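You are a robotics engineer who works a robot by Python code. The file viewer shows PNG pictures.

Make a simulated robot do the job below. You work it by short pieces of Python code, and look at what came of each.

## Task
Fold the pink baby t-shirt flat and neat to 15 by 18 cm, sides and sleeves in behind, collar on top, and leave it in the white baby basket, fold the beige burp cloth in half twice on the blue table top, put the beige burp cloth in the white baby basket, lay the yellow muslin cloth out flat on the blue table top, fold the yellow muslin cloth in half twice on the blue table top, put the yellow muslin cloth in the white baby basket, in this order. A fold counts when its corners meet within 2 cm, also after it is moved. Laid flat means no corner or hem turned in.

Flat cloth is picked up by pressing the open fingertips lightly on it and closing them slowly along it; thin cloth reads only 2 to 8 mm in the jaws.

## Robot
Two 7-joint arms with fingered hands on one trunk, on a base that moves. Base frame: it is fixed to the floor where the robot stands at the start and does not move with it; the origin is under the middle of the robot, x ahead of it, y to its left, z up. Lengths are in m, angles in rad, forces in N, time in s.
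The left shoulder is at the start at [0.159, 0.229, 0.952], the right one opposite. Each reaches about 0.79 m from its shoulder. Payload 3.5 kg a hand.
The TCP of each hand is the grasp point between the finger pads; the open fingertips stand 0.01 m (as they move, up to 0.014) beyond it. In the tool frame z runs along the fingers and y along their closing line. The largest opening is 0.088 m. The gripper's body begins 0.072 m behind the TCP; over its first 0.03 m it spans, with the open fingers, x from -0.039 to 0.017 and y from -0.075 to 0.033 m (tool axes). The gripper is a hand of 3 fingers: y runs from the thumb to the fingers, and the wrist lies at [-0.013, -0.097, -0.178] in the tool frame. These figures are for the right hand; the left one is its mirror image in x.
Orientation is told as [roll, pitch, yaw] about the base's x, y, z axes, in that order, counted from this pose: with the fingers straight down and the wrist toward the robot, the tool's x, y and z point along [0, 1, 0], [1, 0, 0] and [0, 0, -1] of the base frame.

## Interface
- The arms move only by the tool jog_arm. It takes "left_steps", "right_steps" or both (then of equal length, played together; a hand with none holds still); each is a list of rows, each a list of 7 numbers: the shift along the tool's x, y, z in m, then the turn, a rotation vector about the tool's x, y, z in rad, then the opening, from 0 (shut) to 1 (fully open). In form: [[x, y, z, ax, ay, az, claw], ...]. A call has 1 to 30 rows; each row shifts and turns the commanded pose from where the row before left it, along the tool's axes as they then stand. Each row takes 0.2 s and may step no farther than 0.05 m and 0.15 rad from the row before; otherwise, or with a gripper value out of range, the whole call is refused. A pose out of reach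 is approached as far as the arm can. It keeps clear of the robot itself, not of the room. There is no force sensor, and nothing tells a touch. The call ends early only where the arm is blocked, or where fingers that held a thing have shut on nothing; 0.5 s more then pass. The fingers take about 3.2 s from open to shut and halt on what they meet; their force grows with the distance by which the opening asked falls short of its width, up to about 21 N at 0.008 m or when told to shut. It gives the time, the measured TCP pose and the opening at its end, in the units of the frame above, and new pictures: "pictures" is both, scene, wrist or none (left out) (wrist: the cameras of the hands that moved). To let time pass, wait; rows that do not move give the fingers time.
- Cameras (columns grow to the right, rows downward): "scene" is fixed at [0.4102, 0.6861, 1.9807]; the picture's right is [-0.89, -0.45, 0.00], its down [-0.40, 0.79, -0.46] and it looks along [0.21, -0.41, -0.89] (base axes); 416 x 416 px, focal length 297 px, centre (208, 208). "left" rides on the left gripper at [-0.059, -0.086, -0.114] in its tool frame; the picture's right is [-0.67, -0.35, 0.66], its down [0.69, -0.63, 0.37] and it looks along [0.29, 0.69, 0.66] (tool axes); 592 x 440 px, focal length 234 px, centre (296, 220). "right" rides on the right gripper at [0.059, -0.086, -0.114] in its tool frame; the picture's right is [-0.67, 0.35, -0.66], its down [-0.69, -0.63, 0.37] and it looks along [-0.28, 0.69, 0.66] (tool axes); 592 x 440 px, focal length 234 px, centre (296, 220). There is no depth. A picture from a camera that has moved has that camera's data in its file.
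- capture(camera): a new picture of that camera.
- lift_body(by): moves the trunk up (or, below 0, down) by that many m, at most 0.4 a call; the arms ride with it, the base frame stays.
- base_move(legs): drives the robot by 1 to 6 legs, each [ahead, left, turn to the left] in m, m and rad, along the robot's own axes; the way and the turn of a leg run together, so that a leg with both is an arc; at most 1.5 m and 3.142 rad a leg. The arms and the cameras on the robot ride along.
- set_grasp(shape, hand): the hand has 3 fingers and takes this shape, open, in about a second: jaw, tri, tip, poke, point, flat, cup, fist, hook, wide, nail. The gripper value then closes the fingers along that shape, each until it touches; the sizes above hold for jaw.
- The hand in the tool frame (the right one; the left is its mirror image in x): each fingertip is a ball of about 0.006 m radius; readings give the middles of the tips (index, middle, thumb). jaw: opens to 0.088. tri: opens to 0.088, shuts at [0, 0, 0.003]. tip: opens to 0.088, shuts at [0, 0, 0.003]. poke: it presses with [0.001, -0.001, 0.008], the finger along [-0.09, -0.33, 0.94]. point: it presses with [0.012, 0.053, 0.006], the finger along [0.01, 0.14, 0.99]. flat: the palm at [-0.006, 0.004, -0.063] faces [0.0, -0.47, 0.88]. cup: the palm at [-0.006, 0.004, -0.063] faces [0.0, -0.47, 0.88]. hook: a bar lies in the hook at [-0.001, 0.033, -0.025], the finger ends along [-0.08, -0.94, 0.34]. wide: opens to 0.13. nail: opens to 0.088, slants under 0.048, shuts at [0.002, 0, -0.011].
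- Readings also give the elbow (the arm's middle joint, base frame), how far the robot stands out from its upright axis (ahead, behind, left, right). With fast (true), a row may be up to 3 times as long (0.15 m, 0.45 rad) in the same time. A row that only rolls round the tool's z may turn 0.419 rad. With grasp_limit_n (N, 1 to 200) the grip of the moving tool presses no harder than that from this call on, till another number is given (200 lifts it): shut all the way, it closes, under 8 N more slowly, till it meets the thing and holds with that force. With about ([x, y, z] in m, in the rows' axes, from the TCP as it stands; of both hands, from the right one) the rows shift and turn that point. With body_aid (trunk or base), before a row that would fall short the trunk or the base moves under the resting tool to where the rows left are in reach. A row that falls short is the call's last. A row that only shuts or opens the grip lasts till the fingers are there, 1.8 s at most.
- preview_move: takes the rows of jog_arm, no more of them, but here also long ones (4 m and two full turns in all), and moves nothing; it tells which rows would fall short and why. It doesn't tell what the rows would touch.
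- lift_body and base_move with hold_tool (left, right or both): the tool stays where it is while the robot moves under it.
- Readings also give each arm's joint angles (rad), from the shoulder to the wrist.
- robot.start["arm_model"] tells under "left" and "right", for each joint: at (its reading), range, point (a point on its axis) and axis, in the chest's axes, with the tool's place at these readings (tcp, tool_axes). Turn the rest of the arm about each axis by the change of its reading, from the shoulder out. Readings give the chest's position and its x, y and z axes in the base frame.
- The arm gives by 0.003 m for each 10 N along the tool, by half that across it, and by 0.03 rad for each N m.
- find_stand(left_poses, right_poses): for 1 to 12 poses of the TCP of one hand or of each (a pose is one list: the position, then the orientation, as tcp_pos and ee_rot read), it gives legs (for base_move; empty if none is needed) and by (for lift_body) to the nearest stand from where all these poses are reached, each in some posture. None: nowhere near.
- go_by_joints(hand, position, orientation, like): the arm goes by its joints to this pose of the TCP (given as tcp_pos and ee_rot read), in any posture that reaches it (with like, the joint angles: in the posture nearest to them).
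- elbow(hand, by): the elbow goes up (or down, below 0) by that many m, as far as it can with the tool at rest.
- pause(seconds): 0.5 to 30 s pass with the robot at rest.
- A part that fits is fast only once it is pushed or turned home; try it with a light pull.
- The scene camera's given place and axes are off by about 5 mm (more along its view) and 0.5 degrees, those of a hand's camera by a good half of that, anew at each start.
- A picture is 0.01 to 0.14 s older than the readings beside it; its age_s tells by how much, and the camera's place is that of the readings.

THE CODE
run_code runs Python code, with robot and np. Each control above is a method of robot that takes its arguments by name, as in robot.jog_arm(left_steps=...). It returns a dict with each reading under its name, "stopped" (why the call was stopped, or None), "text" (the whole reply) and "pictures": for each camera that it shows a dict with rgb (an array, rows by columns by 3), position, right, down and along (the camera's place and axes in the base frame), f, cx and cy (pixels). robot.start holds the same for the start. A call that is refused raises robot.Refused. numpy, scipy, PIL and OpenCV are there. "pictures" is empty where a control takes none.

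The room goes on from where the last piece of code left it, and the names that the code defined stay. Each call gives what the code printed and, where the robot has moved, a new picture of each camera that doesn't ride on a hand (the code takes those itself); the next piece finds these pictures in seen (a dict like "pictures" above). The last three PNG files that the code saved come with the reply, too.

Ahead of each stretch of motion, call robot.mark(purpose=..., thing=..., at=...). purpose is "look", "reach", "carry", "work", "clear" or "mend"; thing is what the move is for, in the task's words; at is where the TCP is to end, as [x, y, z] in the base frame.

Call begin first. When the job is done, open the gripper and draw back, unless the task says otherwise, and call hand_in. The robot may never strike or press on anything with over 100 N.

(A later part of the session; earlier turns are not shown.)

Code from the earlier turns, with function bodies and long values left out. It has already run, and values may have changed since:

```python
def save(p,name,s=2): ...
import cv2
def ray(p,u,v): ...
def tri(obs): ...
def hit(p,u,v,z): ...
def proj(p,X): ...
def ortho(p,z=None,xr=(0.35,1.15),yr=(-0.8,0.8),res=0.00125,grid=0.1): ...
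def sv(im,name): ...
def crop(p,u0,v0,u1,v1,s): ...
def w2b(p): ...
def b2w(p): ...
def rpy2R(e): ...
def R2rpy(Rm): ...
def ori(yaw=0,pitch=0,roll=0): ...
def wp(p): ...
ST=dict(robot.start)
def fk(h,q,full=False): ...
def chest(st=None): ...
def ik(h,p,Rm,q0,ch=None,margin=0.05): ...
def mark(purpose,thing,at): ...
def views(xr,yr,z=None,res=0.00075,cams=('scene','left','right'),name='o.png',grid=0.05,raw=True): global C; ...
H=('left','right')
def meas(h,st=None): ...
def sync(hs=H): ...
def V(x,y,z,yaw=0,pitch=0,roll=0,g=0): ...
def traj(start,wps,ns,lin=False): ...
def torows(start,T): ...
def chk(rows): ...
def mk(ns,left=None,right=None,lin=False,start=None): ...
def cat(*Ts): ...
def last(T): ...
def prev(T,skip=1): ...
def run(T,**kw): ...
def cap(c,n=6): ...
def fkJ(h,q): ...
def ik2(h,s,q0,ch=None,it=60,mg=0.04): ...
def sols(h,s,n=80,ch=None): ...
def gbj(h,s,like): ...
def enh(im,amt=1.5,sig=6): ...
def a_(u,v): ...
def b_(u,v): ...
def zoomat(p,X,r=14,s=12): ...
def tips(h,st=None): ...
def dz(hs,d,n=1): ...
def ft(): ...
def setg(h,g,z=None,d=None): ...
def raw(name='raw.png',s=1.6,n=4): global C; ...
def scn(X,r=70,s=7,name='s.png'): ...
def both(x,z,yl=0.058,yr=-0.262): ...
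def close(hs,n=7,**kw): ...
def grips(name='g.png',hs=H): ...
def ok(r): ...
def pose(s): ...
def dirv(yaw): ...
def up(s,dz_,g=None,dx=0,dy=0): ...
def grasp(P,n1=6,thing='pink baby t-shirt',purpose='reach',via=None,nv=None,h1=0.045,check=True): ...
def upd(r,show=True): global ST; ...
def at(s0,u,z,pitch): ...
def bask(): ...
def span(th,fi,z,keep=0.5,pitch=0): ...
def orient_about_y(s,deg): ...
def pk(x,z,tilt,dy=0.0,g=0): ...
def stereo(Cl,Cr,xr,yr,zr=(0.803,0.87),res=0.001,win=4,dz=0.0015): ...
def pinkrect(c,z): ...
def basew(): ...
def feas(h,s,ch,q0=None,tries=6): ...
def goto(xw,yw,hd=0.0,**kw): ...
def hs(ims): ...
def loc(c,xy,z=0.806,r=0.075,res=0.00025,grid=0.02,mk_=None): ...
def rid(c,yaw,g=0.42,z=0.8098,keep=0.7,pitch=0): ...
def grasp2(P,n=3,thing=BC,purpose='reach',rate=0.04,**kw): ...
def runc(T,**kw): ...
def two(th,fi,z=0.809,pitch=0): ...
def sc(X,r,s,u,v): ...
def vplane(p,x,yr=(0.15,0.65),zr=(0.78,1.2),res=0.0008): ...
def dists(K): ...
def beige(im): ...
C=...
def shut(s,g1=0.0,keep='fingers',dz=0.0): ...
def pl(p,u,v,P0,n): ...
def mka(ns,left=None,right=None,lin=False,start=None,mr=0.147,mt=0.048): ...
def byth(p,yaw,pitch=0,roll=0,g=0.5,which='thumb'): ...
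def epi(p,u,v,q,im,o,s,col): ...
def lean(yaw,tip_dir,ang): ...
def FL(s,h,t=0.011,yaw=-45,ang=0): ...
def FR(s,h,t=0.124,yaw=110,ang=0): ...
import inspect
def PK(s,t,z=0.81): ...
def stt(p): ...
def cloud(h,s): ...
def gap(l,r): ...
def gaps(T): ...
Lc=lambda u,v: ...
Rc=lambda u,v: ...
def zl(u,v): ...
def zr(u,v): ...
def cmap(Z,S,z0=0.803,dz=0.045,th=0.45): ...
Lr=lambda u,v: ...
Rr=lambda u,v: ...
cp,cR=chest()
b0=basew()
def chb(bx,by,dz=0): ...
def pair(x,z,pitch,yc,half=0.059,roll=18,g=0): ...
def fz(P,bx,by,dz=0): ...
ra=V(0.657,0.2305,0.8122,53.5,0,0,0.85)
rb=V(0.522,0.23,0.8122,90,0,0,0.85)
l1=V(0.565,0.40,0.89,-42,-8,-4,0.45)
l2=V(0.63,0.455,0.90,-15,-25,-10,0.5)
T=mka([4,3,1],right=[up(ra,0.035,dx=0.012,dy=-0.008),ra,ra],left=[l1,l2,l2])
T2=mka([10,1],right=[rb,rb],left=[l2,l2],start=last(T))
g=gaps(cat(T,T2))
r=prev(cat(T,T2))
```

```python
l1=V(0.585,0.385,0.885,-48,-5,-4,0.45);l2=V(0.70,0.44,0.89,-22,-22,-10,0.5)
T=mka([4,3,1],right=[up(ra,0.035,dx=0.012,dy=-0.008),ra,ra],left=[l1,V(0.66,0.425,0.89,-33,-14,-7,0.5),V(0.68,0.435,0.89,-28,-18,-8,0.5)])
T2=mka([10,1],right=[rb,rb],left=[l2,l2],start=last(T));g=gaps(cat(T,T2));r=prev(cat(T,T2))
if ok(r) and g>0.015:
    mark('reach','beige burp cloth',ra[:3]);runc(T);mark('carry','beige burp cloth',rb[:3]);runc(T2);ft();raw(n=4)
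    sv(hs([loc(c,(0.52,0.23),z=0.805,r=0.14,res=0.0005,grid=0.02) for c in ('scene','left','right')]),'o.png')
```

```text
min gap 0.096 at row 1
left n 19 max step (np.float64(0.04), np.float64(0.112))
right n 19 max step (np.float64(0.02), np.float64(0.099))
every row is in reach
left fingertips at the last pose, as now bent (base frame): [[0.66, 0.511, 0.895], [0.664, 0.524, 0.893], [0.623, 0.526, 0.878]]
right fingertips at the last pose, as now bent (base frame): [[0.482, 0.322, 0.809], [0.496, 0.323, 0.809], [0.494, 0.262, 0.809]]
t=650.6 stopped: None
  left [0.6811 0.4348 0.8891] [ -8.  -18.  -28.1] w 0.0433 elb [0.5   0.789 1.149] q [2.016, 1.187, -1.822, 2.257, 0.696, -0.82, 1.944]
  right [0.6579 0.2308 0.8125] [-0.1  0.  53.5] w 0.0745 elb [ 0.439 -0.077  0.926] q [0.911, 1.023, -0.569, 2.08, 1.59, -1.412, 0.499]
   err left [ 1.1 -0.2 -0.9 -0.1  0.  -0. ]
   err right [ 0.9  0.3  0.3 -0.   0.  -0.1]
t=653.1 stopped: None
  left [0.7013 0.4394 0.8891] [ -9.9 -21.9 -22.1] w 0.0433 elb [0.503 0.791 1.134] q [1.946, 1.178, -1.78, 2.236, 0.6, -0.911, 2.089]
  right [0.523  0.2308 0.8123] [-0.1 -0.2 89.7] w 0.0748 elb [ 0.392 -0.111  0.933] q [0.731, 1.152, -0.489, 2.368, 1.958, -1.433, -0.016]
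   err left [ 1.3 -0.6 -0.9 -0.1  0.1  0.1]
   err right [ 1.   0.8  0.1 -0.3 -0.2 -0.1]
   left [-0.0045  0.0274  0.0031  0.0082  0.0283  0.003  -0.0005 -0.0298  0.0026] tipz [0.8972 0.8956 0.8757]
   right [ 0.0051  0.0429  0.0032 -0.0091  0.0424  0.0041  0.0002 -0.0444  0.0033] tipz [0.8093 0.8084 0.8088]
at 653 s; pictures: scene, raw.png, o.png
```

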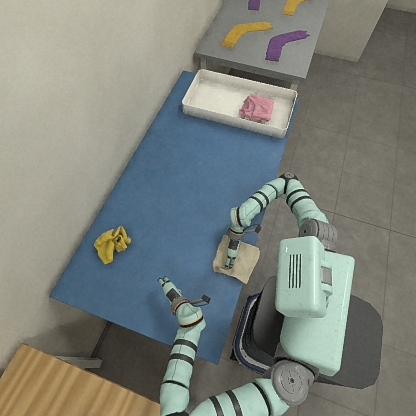

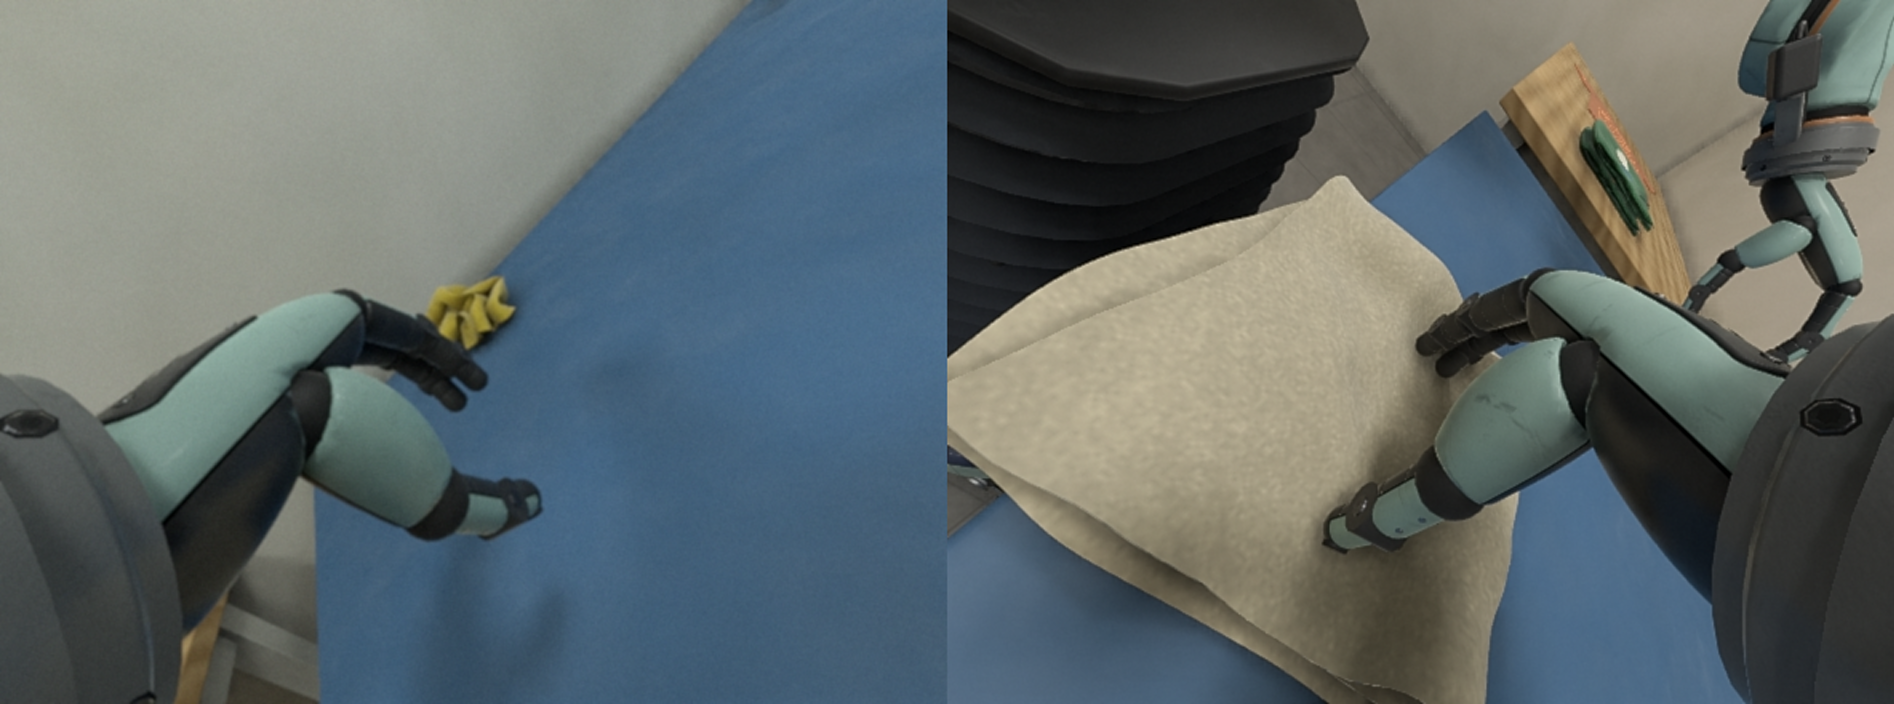

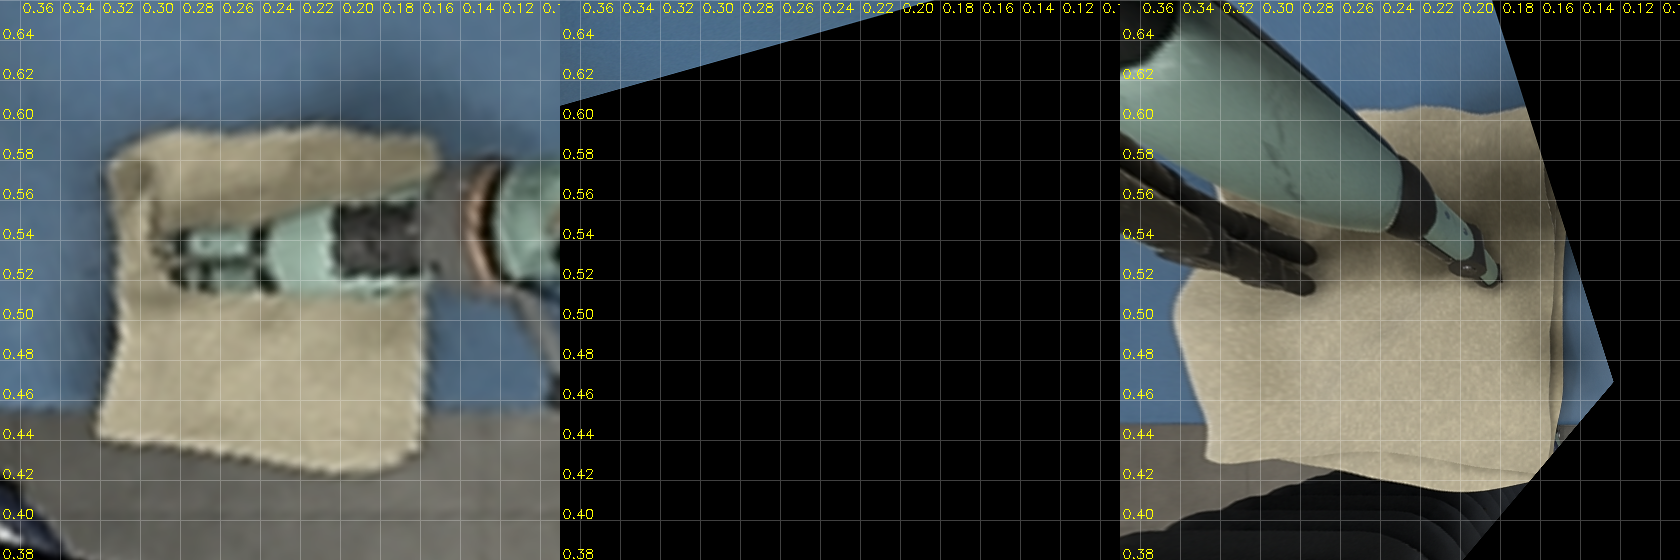

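```python
rc=V(0.508,0.23,0.8122,94,0,0,0.85)
T=mka([3,2,4,4],right=[rc,up(rc,0.03,dx=0.003),V(0.58,0.255,0.885,68,-6,4,0.7),V(0.66,0.29,0.90,38,-16,8,0.6)]);r=prev(T);gaps(T)
if ok(r):
    mark('carry','beige burp cloth',rc[:3]);runc(T)
    mark('reach','beige burp cloth',[0.44,0.24,0.88]);goto(-0.075,0.24);raw(n=4)
    sv(hs([loc(c,(0.50,0.24),z=0.805,r=0.14,res=0.0005,grid=0.02) for c in ('scene','left','right')]),'o.png')
```

```text
right n 15 max step (np.float64(0.023), np.float64(0.143))
every row is in reach
right fingertips at the last pose, as now bent (base frame): [[0.646, 0.402, 0.909], [0.657, 0.392, 0.906], [0.59, 0.34, 0.885]]
min gap 0.101 at row 14
t=656.7 stopped: None
  left [0.701  0.4399 0.8888] [ -9.9 -21.9 -22.1] w 0.0433 elb [0.503 0.791 1.134] q [1.944, 1.18, -1.78, 2.239, 0.599, -0.911, 2.089]
  right [0.6615 0.29   0.8995] [  7.9 -16.   38.2] w 0.0525 elb [ 0.457 -0.07   0.941] q [1.004, 1.011, -0.538, 2.246, 1.361, -1.299, 0.988]
   err right [ 1.5  0.  -0.5  0.2  0.  -0.1]
t=659.0 stopped: None
  left [0.4639 0.2992 0.8897] [ -9.9 -22.  -22.2] w 0.0433 elb [0.267 0.651 1.134] q [1.944, 1.18, -1.78, 2.239, 0.599, -0.913, 2.091]
  right [0.4239 0.15   0.9001] [  7.8 -16.1  38.2] w 0.0525 elb [ 0.22  -0.21   0.941] q [1.005, 1.011, -0.539, 2.246, 1.36, -1.3, 0.988]
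base [-0.0794  0.2392 -0.5183]
at 659 s; pictures: scene, raw.png, o.png
```

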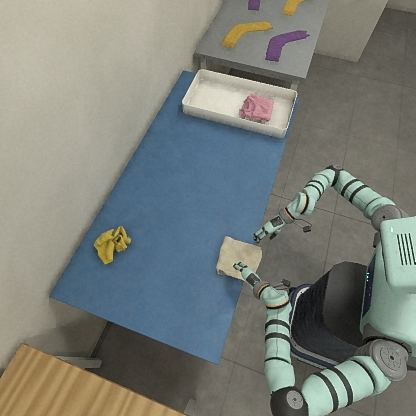

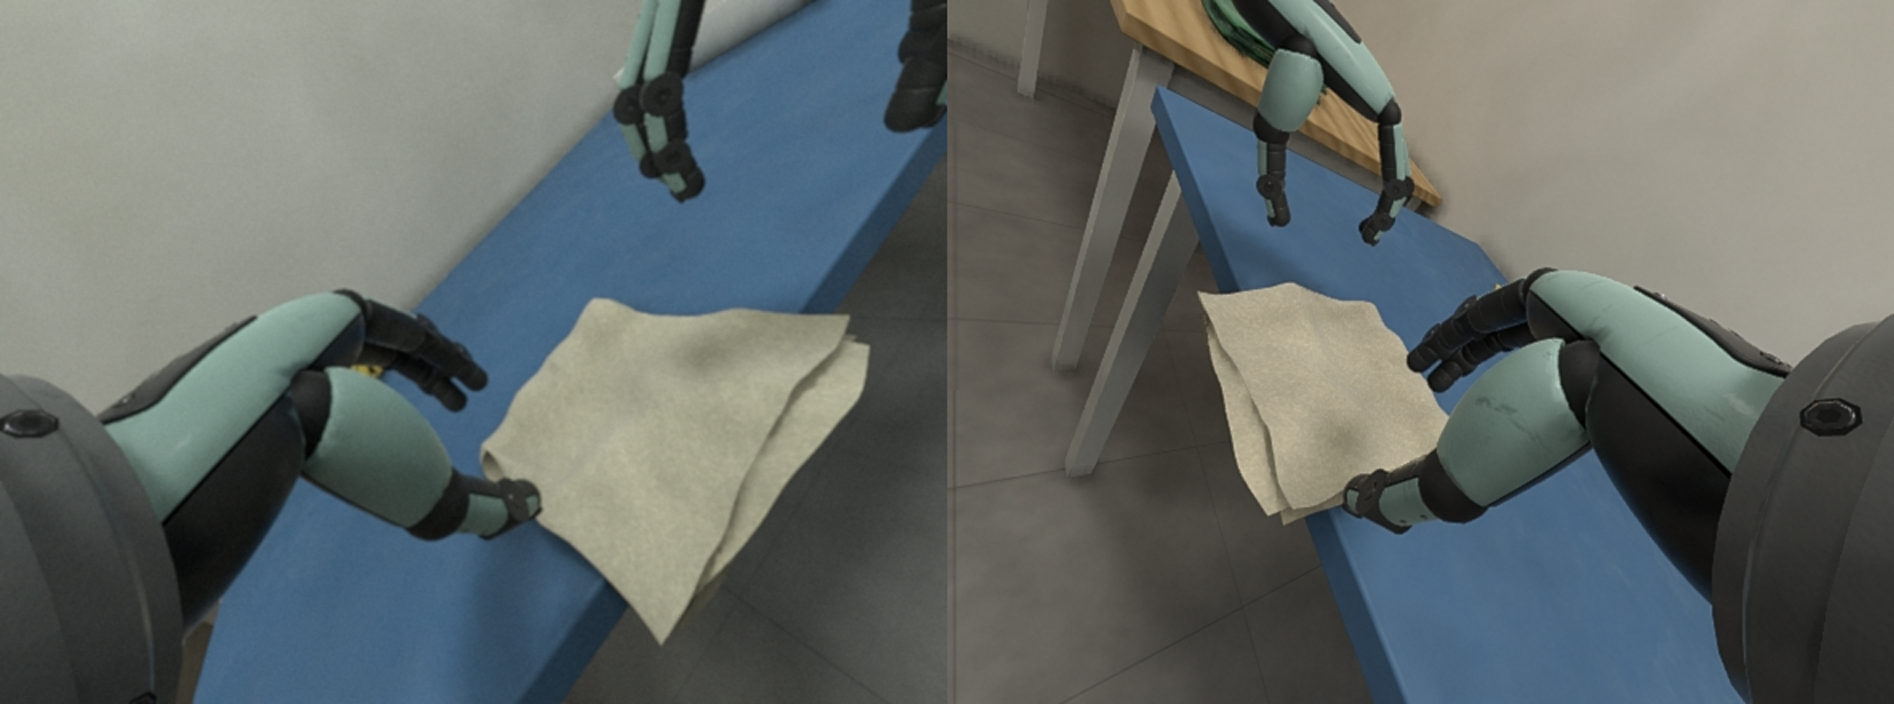

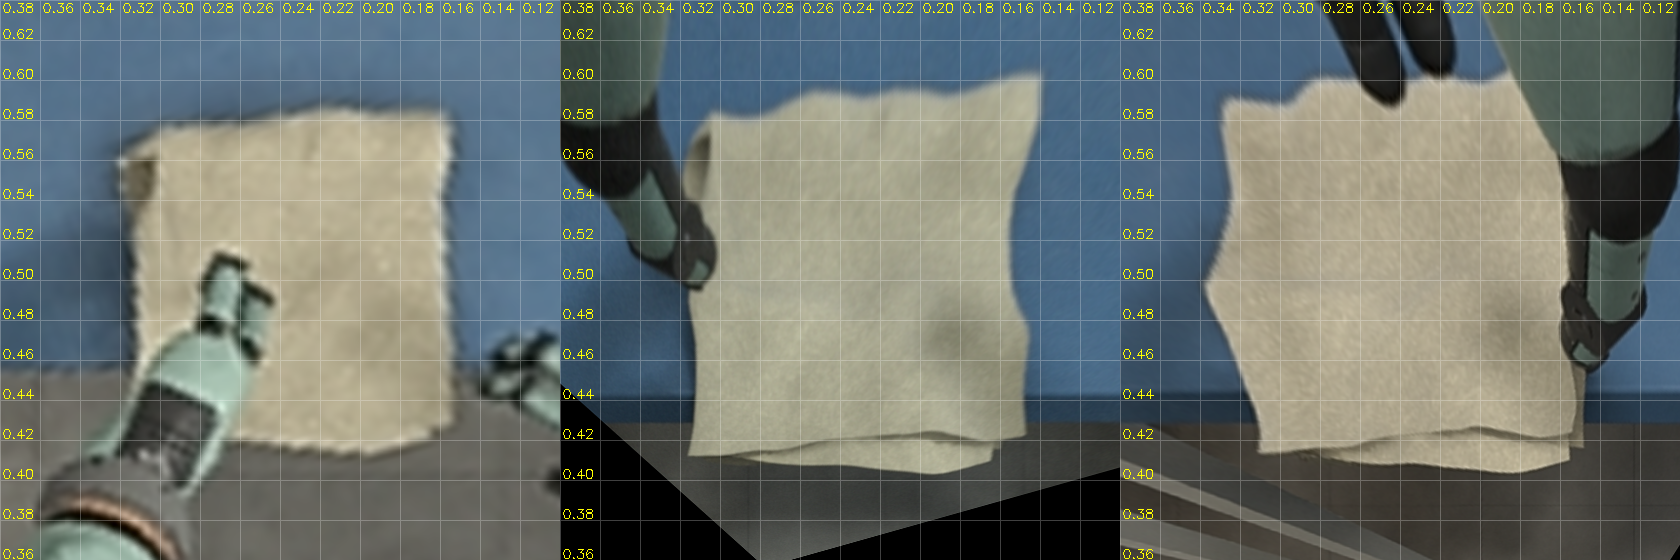

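```python
def thp(x,z,pitch,g,yl=0.293,yr=0.177,roll=18): return dict(left=byth([x,yl,z],0,pitch,-roll,g),right=byth([x,yr,z],0,pitch,roll,g))
def mkp(ns,Ps,**kw): return mka(ns,left=[P['left'] for P in Ps],right=[P['right'] for P in Ps],**kw)
P1=thp(0.385,0.83,-45,0.55,0.305,0.16);P2=thp(0.392,0.786,-62,0.55);P3=thp(0.432,0.782,-62,0.55)
T=mkp([6,3,3],[P1,P2,P3]);g=gaps(T);r=prev(T)
for h in H: print(h,np.array([s[:3]+ori(*s[3:6])@np.array([0,-0.006-0.044*s[6],0.003]) for s in T[h]]).round(3).tolist())
if ok(r) and g>0.015:
    mark('reach','beige burp cloth',P3['right'][:3]);runc(T);ft();raw(n=4)
```

```text
min gap 0.040 at row 10
left n 14 max step (np.float64(0.019), np.float64(0.127))
right n 14 max step (np.float64(0.019), np.float64(0.136))
every row is in reach
left fingertips at the last pose, as now bent (base frame): [[0.42, 0.342, 0.834], [0.423, 0.356, 0.832], [0.395, 0.344, 0.783]]
right fingertips at the last pose, as now bent (base frame): [[0.435, 0.237, 0.837], [0.441, 0.224, 0.836], [0.407, 0.228, 0.779]]
left [[0.438, 0.308, 0.875], [0.431, 0.308, 0.872], [0.422, 0.307, 0.868], [0.411, 0.306, 0.862], [0.401, 0.306, 0.855], [0.392, 0.305, 0.847], [0.387, 0.305, 0.838], [0.385, 0.305, 0.83], [0.388, 0.302, 0.815], [0.391, 0.296, 0.796], [0.392, 0.293, 0.786], [0.403, 0.293, 0.784], [0.422, 0.293, 0.782], [0.432, 0.293, 0.782]]
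right [[0.399, 0.133, 0.887], [0.396, 0.135, 0.883], [0.392, 0.14, 0.877], [0.389, 0.144, 0.869], [0.386, 0.149, 0.86], [0.385, 0.154, 0.85], [0.384, 0.157, 0.84], [0.385, 0.16, 0.83], [0.388, 0.166, 0.814], [0.391, 0.173, 0.796], [0.392, 0.177, 0.786], [0.403, 0.177, 0.784], [0.422, 0.177, 0.782], [0.432, 0.177, 0.782]]
t=662.7 stopped: None
  left [0.4452 0.2943 0.8094] [-18.4 -61.9   0.6] w 0.0477 elb [0.264 0.623 0.919] q [1.197, 0.824, -1.655, 2.091, -0.333, -1.848, 2.67]
  right [0.4448 0.1767 0.8092] [ 17.8 -61.8   0.5] w 0.0489 elb [ 0.107 -0.139  0.784] q [0.482, 0.586, -0.84, 2.075, -0.876, -0.963, 1.92]
   err left [ 1.1  0.5 -0.4  0.6  0.1 -0.4]
   err right [ 0.7  0.5 -0.6  0.5  0.2 -0.2]
   left [-0.0044  0.0301  0.0023  0.0102  0.03    0.0028  0.     -0.0302  0.0036] tipz [0.8356 0.8331 0.7812]
   right [ 0.0049  0.0306  0.003  -0.0089  0.0294  0.0046 -0.0002 -0.0309  0.0021] tipz [0.8355 0.8318 0.781 ]
at 663 s; pictures: scene, raw.png
```

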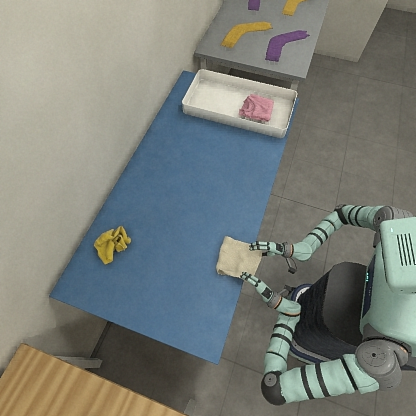

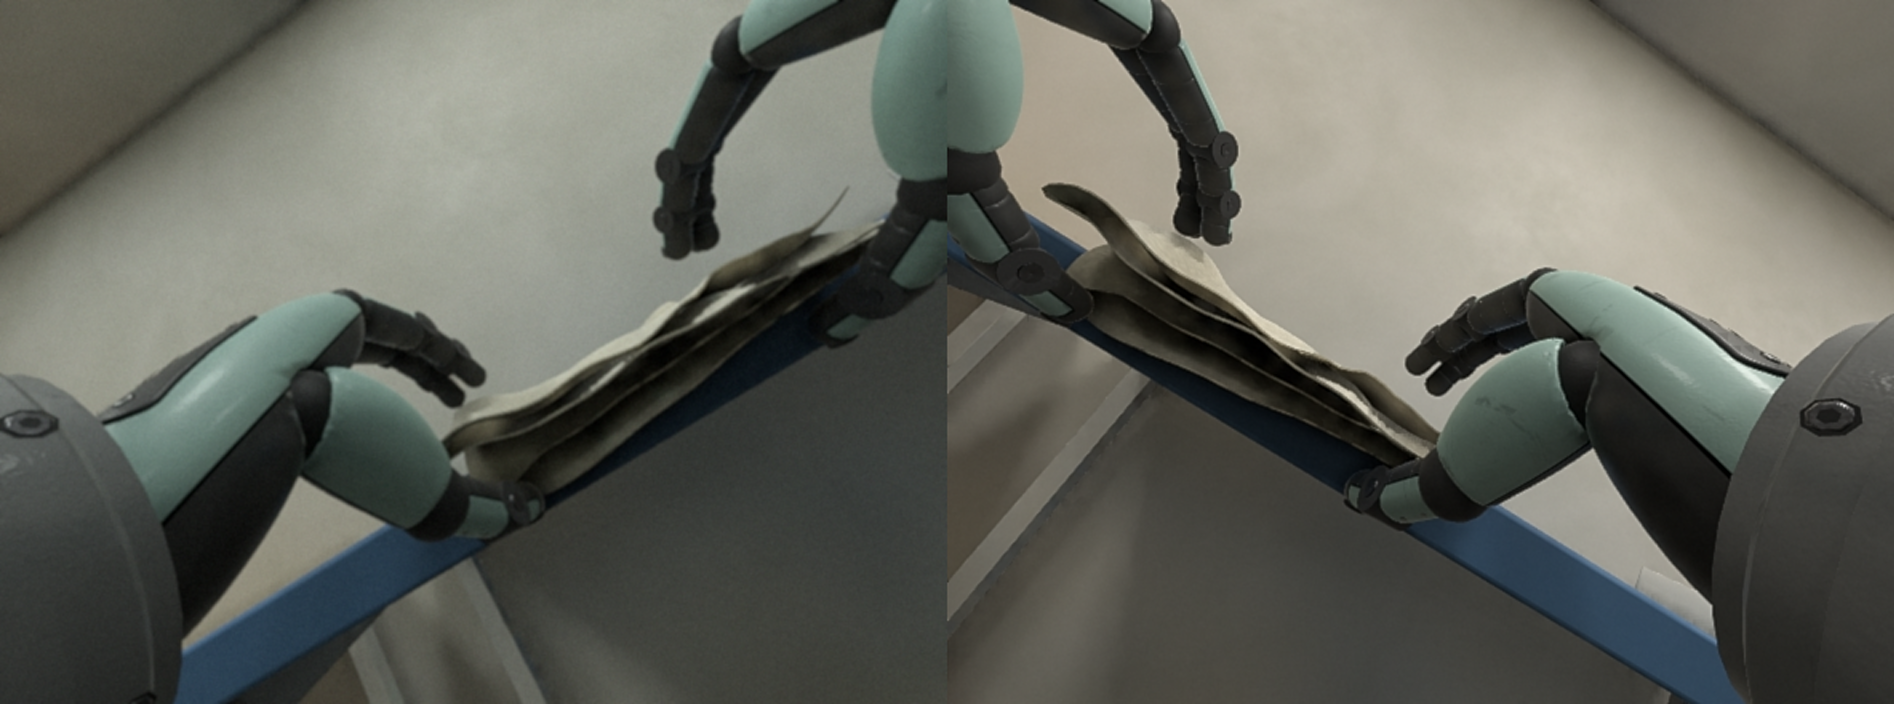

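```python
P4=thp(0.434,0.800,-61,0.33);P5=thp(0.436,0.808,-59,0.12);P6=thp(0.437,0.811,-58,0.0)
T=mkp([3,4,3,2],[P4,P5,P6,P6],lin=True);g=gaps(T);r=prev(T)
if ok(r) and g>0.015:
    mark('reach','beige burp cloth',P6['right'][:3]);runc(T);ft();raw(n=3)
```

```text
min gap 0.040 at row 0
left n 12 max step (np.float64(0.003), np.float64(0.009))
right n 12 max step (np.float64(0.003), np.float64(0.009))
every row is in reach
left fingertips at the last pose, as now bent (base frame): [[0.417, 0.341, 0.842], [0.419, 0.356, 0.84], [0.386, 0.342, 0.791]]
right fingertips at the last pose, as now bent (base frame): [[0.43, 0.236, 0.842], [0.436, 0.224, 0.839], [0.4, 0.228, 0.789]]
t=665.5 stopped: None
  left [0.439  0.2932 0.8171] [-17.7 -58.1   0.1] w 0.0 elb [0.267 0.627 0.928] q [1.22, 0.845, -1.639, 2.164, -0.237, -1.85, 2.63]
  right [0.4387 0.1758 0.8174] [ 17.9 -57.8   0.3] w 0.0042 elb [ 0.11  -0.143  0.788] q [0.492, 0.604, -0.831, 2.154, -0.693, -1.019, 1.813]
   err left [ 0.8 -0.5 -0.2  0.1 -0.1  0.3]
   err right [ 0.5 -0.4  0.1  0.3  0.2 -0.1]
   left [-0.0054  0.0028  0.0043  0.0115  0.0026  0.0048  0.0016 -0.01    0.0045] tipz [0.8182 0.815  0.8061]
   right [ 0.0053  0.007   0.0029 -0.0101  0.0065  0.0032  0.0004 -0.0066  0.0008] tipz [0.8227 0.8196 0.8115]
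at 666 s; pictures: scene, raw.png
```

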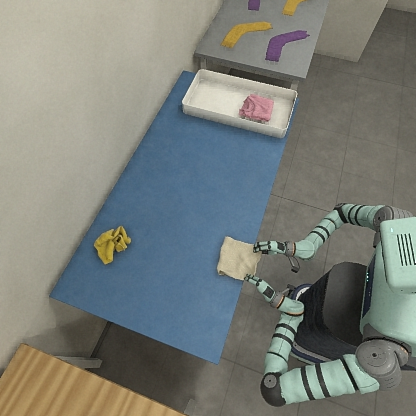

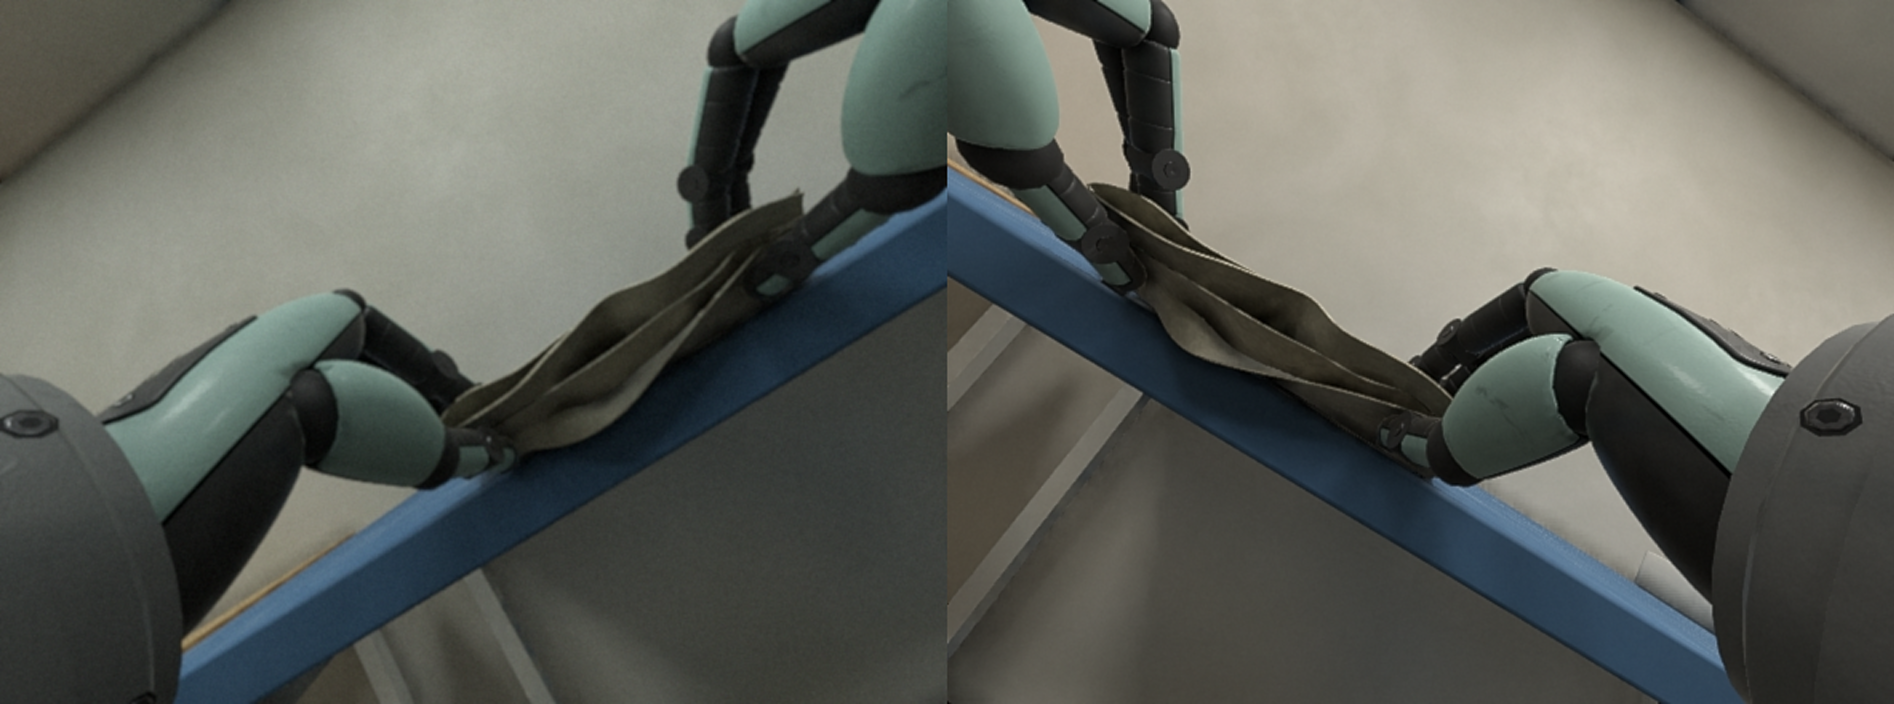

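```python
def pr(x,z,pitch,yc=0.2347,half=0.0588,roll=18,g=0): return pair(x,z,pitch,yc,half,roll,g)
Ps=[pr(0.455,0.855,-52),pr(0.50,0.93,-38),pr(0.53,1.0,-27),pr(0.535,1.07,-22)]
T=mkp([3,4,4,4],Ps);g=gaps(T);r=prev(T)
if ok(r) and g>0.015:
    mark('carry','beige burp cloth',Ps[-1]['right'][:3]);runc(T);ft();raw(n=3)
```

```text
min gap 0.040 at row 0
left n 15 max step (np.float64(0.024), np.float64(0.067))
right n 15 max step (np.float64(0.024), np.float64(0.067))
every row is in reach
left fingertips at the last pose, as now bent (base frame): [[0.5, 0.35, 1.069], [0.501, 0.365, 1.064], [0.489, 0.356, 1.063]]
right fingertips at the last pose, as now bent (base frame): [[0.516, 0.247, 1.071], [0.52, 0.233, 1.067], [0.504, 0.24, 1.066]]
t=669.4 stopped: None
  left [0.5361 0.2936 1.0698] [-18.1 -21.7   0.1] w 0.0 elb [0.275 0.627 1.161] q [2.016, 1.108, -1.279, 1.929, 1.342, -1.323, 1.918]
  right [0.5368 0.1762 1.0696] [ 17.9 -22.    0.2] w 0.0032 elb [ 0.317 -0.054  0.962] q [1.396, 0.49, -0.272, 1.895, 1.215, -2.119, 1.607]
   err left [ 1.1  0.1 -0.2  0.1  0.3 -0.1]
   err right [ 1.8  0.3 -0.4  0.2 -0.  -0.1]
   left [-0.0054  0.0028  0.0043  0.0098  0.0025  0.0042  0.0016 -0.01    0.0045] tipz [1.0686 1.0642 1.0617]
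   right [ 0.0081  0.0064  0.0031 -0.0098  0.0055  0.0031  0.0013 -0.0072  0.0019] tipz [1.0716 1.0661 1.0656]
at 670 s; pictures: scene, raw.png
```

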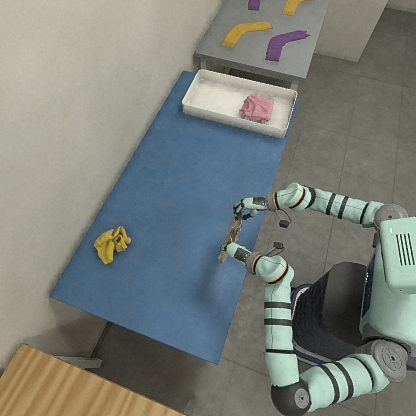

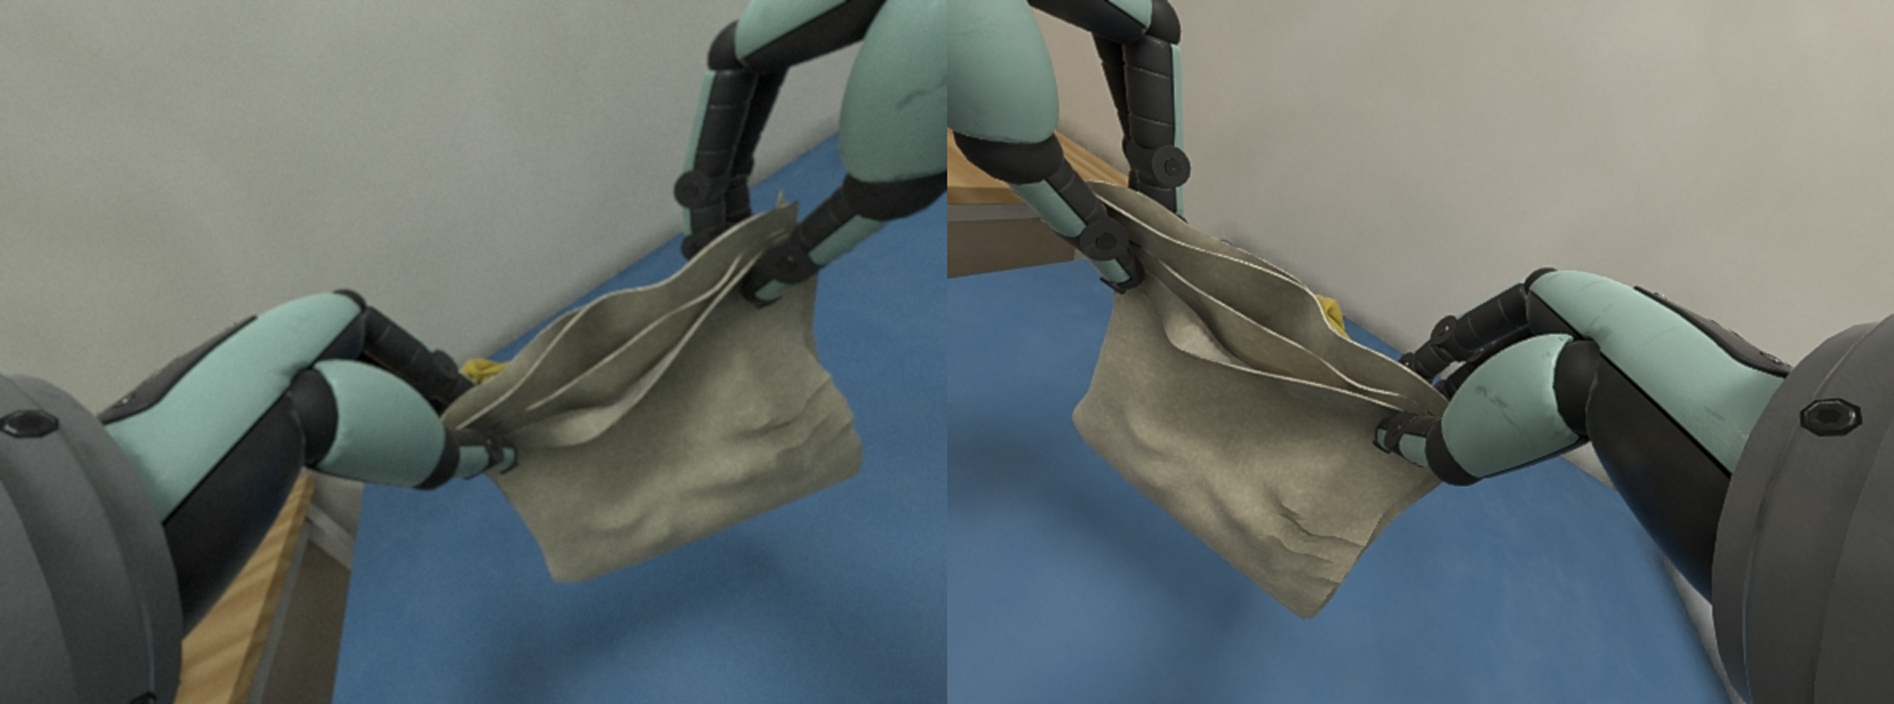

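```python
mark('carry','beige burp cloth',[0.78,-0.65,1.07])
r=robot.elbow(hand='right',by=0.18);upd(r);print(r['text'][:200])
goto(0.158,-0.585);raw(n=4)
sv(hs([ortho(C[c],z=0.872,xr=(0.42,1.08),yr=(-0.8,-0.38),res=0.001,grid=0.05) for c in ('scene','left','right')]),'o.png')
```

```text
t=671.9 stopped: None
  left [0.5364 0.2933 1.07  ] [-18.  -21.8   0.1] w 0.0 elb [0.275 0.626 1.161] q [2.011, 1.107, -1.281, 1.929, 1.335, -1.319, 1.92]
  right [0.536  0.1757 1.0697] [ 17.9 -22.    0.2] w 0.0032 elb [ 0.277 -0.155  1.14 ] q [1.909, 1.082, -1.148, 1.925, 1.333, -1.382, 1.871]
clock: 671.9
left_tcp_pos: [0.4963, 0.3569, 1.07]
left_ee_rot: [-0.314, -0.381, 0.124]
left_grip_width: 0.0
left_shape: jaw
left_fingertips: [[-0.0054, 0.0028, 0.0043], [0.0098, 0.0025, 0.0042], [0.00
t=676.8 stopped: None
  left [ 0.7667 -0.5309  1.0703] [-18.1 -21.8  -0.7] w 0.0 elb [ 0.511 -0.195  1.162] q [2.012, 1.107, -1.281, 1.929, 1.337, -1.321, 1.92]
  right [ 0.7647 -0.6482  1.0703] [ 17.8 -22.   -0.6] w 0.0032 elb [ 0.502 -0.977  1.139] q [1.908, 1.082, -1.147, 1.925, 1.335, -1.384, 1.871]
base [ 0.1503 -0.5798 -1.0912]
at 677 s; pictures: scene, raw.png, o.png
```

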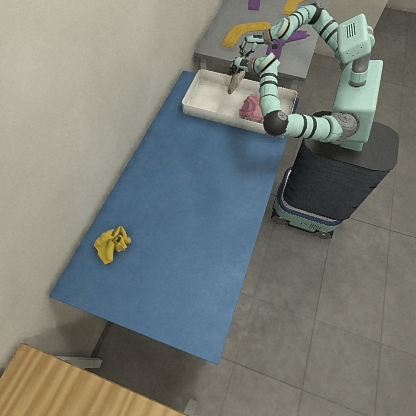

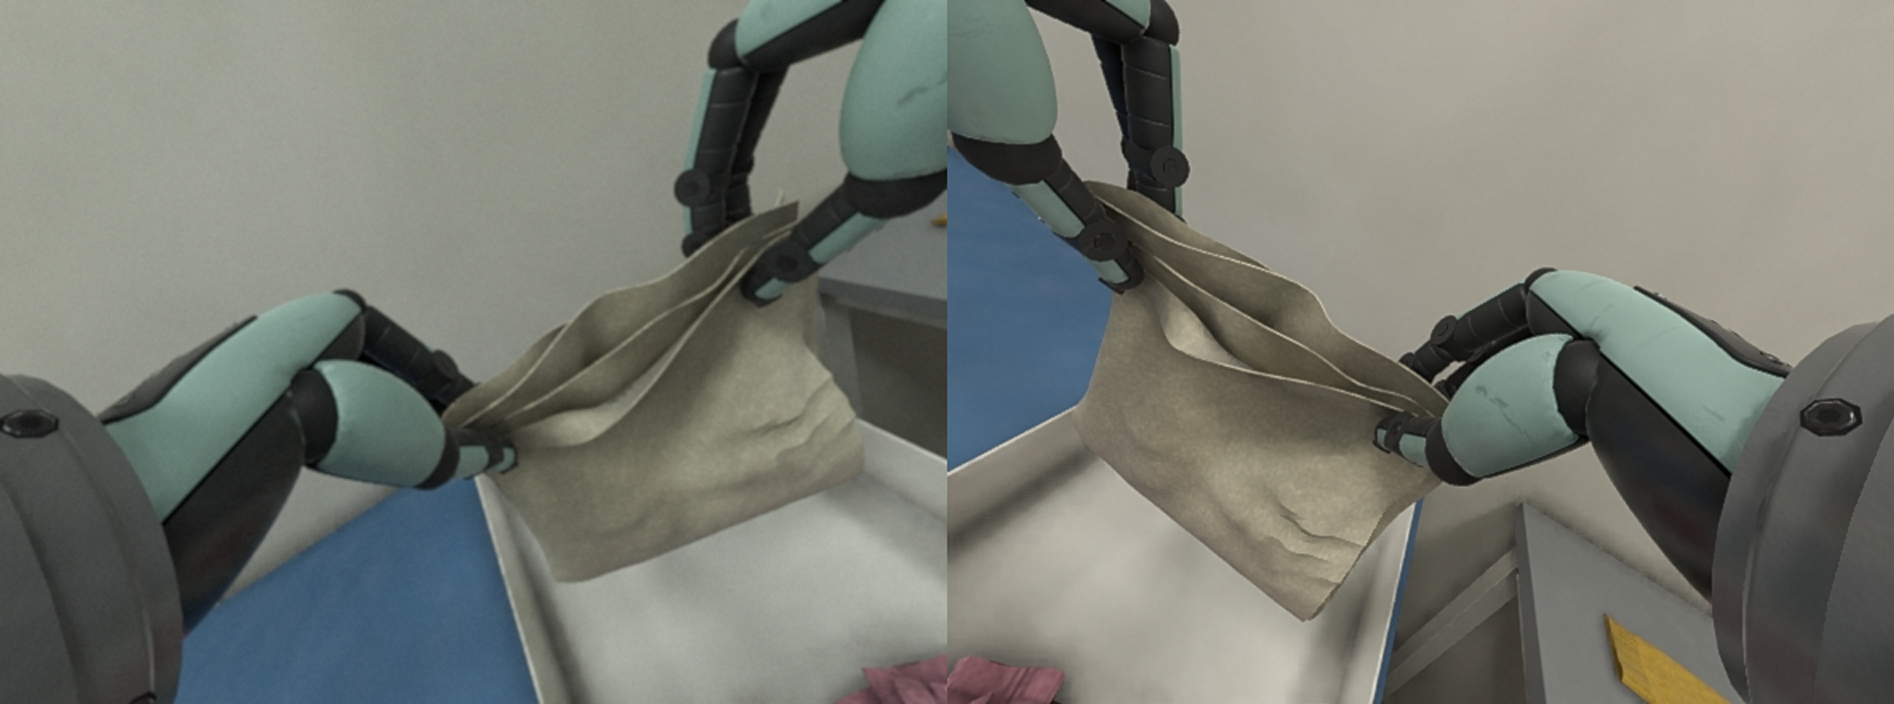

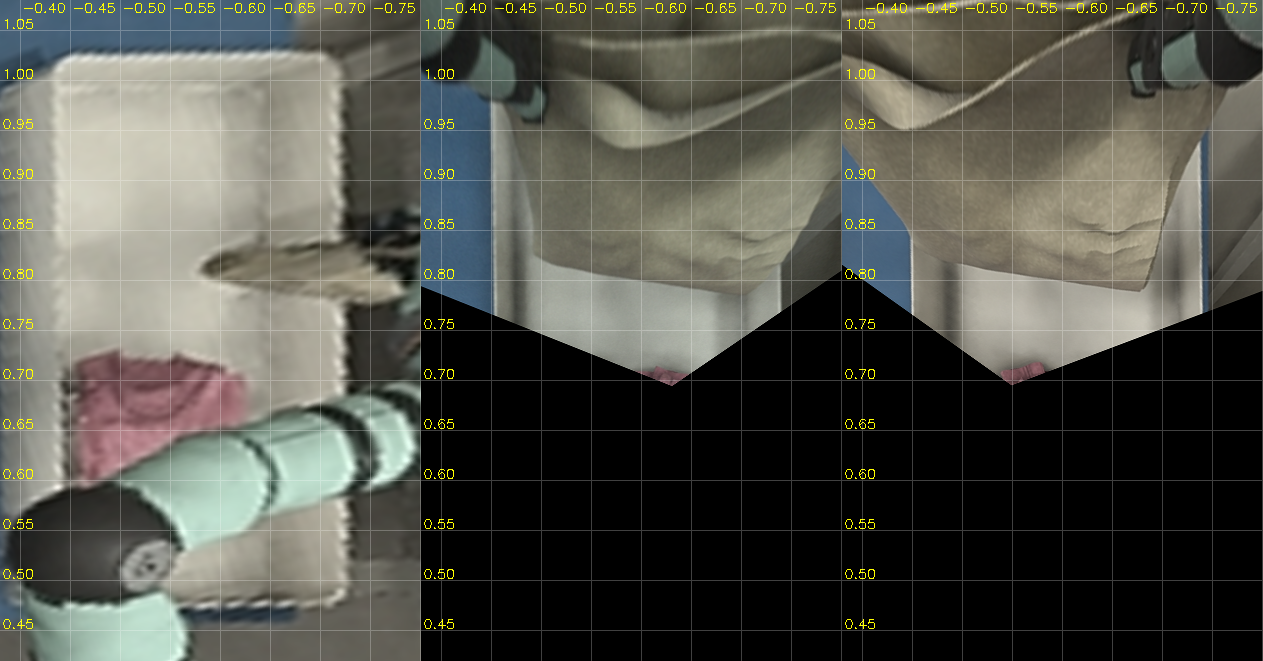

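```python
print('BL',tri([Lr(560,581),Rr(1075,420)]),'BR',tri([Lr(862,470),Rr(1307,620)]))
for uv in [(475,476),(862,421),(947,461)]: print(hit(*Lr(*uv),0.872))
for uv in [(1075,408),(1420,497)]: print(hit(*Rr(*uv),0.872))
print(hit(*Lr(863,667),0.825),hit(*Rr(1060,669),0.825))
cp,cR=chest();b0=basew()
def elbs(T):
    for h in T:
        q=np.array(ST[h+'_joint angles']);E_=[]
        for s in T[h]:
            q,e,el=ik2(h,s,q);E_.append(np.r_[el,e])
        E_=np.array(E_);print(h,'elbow min z',E_[E_[:,2].argmin()].round(3),'max err',E_[:,3].max().round(4))
```

```text
BL (array([ 0.7677, -0.5131,  0.9633]), [0.0016, 0.0016]) BR (array([ 0.7492, -0.6652,  0.9473]), [0.0011, 0.0011])
[ 0.9797 -0.4508  0.872 ]
[ 0.8129 -0.7386  0.872 ]
[ 0.7684 -0.739   0.872 ]
[ 0.84   -0.4497  0.872 ]
[ 0.9497 -0.7415  0.872 ]
[ 0.727  -0.6265  0.825 ] [ 0.7321 -0.5666  0.825 ]
at 677 s; pictures: none, as the robot has not moved
```

```python
def pb(x,z,pitch,g=0,half=0.0592): return pair(x,z,pitch,-0.595,half,18,g)
Ps=[pb(0.86,1.03,-36),pb(0.925,0.945,-50)]
T=mkp([5,5],Ps);g=gaps(T);r=prev(T);elbs(T)
if ok(r) and g>0.015:
    mark('carry','beige burp cloth',Ps[-1]['right'][:3]);runc(T);ft();raw(n=3)
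```

```text
min gap 0.040 at row 0
left n 10 max step (np.float64(0.028), np.float64(0.066))
right n 10 max step (np.float64(0.028), np.float64(0.065))
every row is in reach
left fingertips at the last pose, as now bent (base frame): [[0.988, -0.425, 0.946], [0.991, -0.41, 0.943], [0.981, -0.419, 0.936]]
right fingertips at the last pose, as now bent (base frame): [[1.002, -0.527, 0.949], [1.008, -0.544, 0.946], [0.995, -0.535, 0.938]]
left elbow min z [ 0.554 -0.25   1.012  0.   ] max err 0.0
right elbow min z [ 0.533 -0.925  0.986  0.   ] max err 0.0
t=680.5 stopped: None
  left [ 0.9257 -0.536   0.9458] [-18.  -49.8  -0.2] w 0.0 elb [ 0.552 -0.247  1.013] q [1.545, 0.764, -1.248, 1.414, 0.042, -0.86, 2.107]
  right [ 0.9258 -0.6544  0.9451] [ 18.1 -50.    0.2] w 0.0032 elb [ 0.532 -0.928  0.986] q [1.443, 0.74, -1.079, 1.393, 0.009, -0.749, 1.925]
   err left [ 0.7 -0.2  0.8 -0.2  0.2  0. ]
   err right [ 0.8 -0.2  0.1  0.2 -0.   0.1]
   left [-0.0054  0.0028  0.0043  0.0098  0.0025  0.0042  0.0016 -0.01    0.0045] tipz [0.9464 0.9432 0.9351]
   right [ 0.0081  0.0064  0.0031 -0.0098  0.0055  0.0031  0.0009 -0.0069  0.0016] tipz [0.9497 0.9455 0.939 ]
at 681 s; pictures: scene, raw.png
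```

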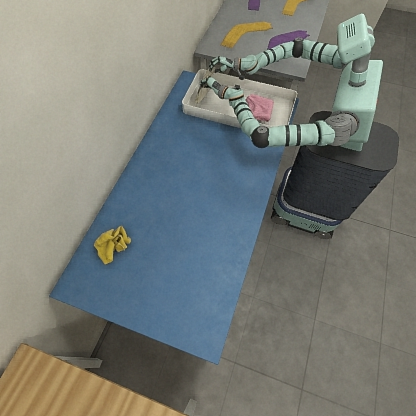

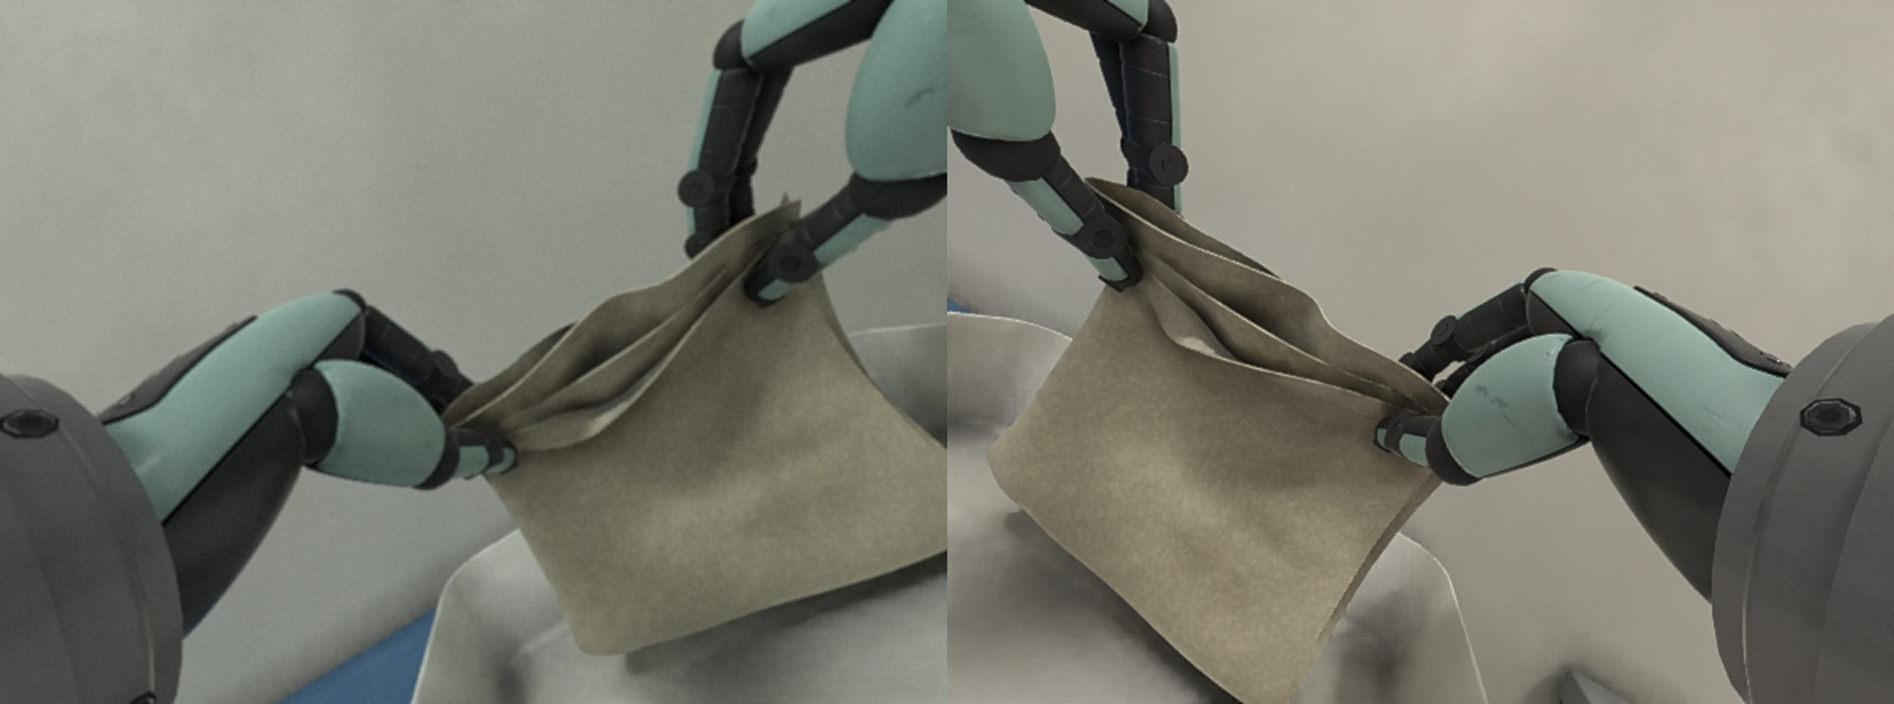

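```python
print('BL',tri([Lr(585,654),Rr(993,472)]))
Z,S=stereo(C['left'],C['right'],(0.9,0.91),(-0.6,-0.59))
# stereo in the vertical plane
def vstereo(xs,yr,zr,res=0.001,win=5):
    ys=np.arange(yr[1],yr[0],-res);zs=np.arange(zr[1],zr[0],-res);Zg,Yg=np.meshgrid(zs,ys,indexing='ij');cs=[]
    def nf(p,x):
        uv=proj(p,np.stack([np.full_like(Yg,x),Yg,Zg],-1)).astype(np.float32)
        g=cv2.remap(p['rgb'],uv[...,0]-0.5,uv[...,1]-0.5,cv2.INTER_CUBIC).astype(np.float32);g=cv2.GaussianBlur(np.log(g+10),(0,0),1.0);return g-cv2.GaussianBlur(g,(0,0),6)
    for x in xs:
        a,b=nf(C['left'],x),nf(C['right'],x);G=lambda m:cv2.GaussianBlur(m.sum(-1),(0,0),win);cs.append(G(a*b)/np.sqrt(G(a*a)*G(b*b)+1e-9))
    return np.array(cs),ys,zs
xs=np.arange(0.88,0.99,0.002);cs,ys,zs=vstereo(xs,(-0.64,-0.54),(0.80,0.95))
m=cs.mean(2);print([(round(zs[i],3),round(xs[m[:,i].argmax()],3),round(float(m[:,i].max()),2)) for i in range(0,150,8)])
print(hit(*Lr(947,326),0.872),hit(*Lr(510,535),0.872),hit(*Rr(1400,533),0.872),hit(*Rr(1040,322),0.872))
```

```text
BL (array([ 0.9583, -0.5125,  0.8259]), [0.0005, 0.0005])
[(np.float64(0.95), np.float64(0.988), 0.03), (np.float64(0.942), np.float64(0.888), 0.08), (np.float64(0.934), np.float64(0.96), 0.13), (np.float64(0.926), np.float64(0.966), 0.3), (np.float64(0.918), np.float64(0.97), 0.19), (np.float64(0.91), np.float64(0.918), 0.32), (np.float64(0.902), np.float64(0.924), 0.52), (np.float64(0.894), np.float64(0.928), 0.49), (np.float64(0.886), np.float64(0.928), 0.5), (np.float64(0.878), np.float64(0.926), 0.53), (np.float64(0.87), np.float64(0.938), 0.55), (np.float64(0.862), np.float64(0.952), 0.6), (np.float64(0.854), np.float64(0.96), 0.57), (np.float64(0.846), np.float64(0.98), 0.47), (np.float64(0.838), np.float64(0.988), 0.48),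 (np.float64(0.83), np.float64(0.948), 0.49), (np.float64(0.822), np.float64(0.954), 0.54), (np.float64(0.814), np.float64(0.962), 0.53), (np.float64(0.806), np.float64(0.942), 0.63)]
[ 0.9556 -0.7266  0.872 ] [ 1.0048 -0.5005  0.872 ] [ 1.0212 -0.7013  0.872 ] [ 1.0136 -0.4488  0.872 ]
at 681 s; pictures: none, as the robot has not moved
```

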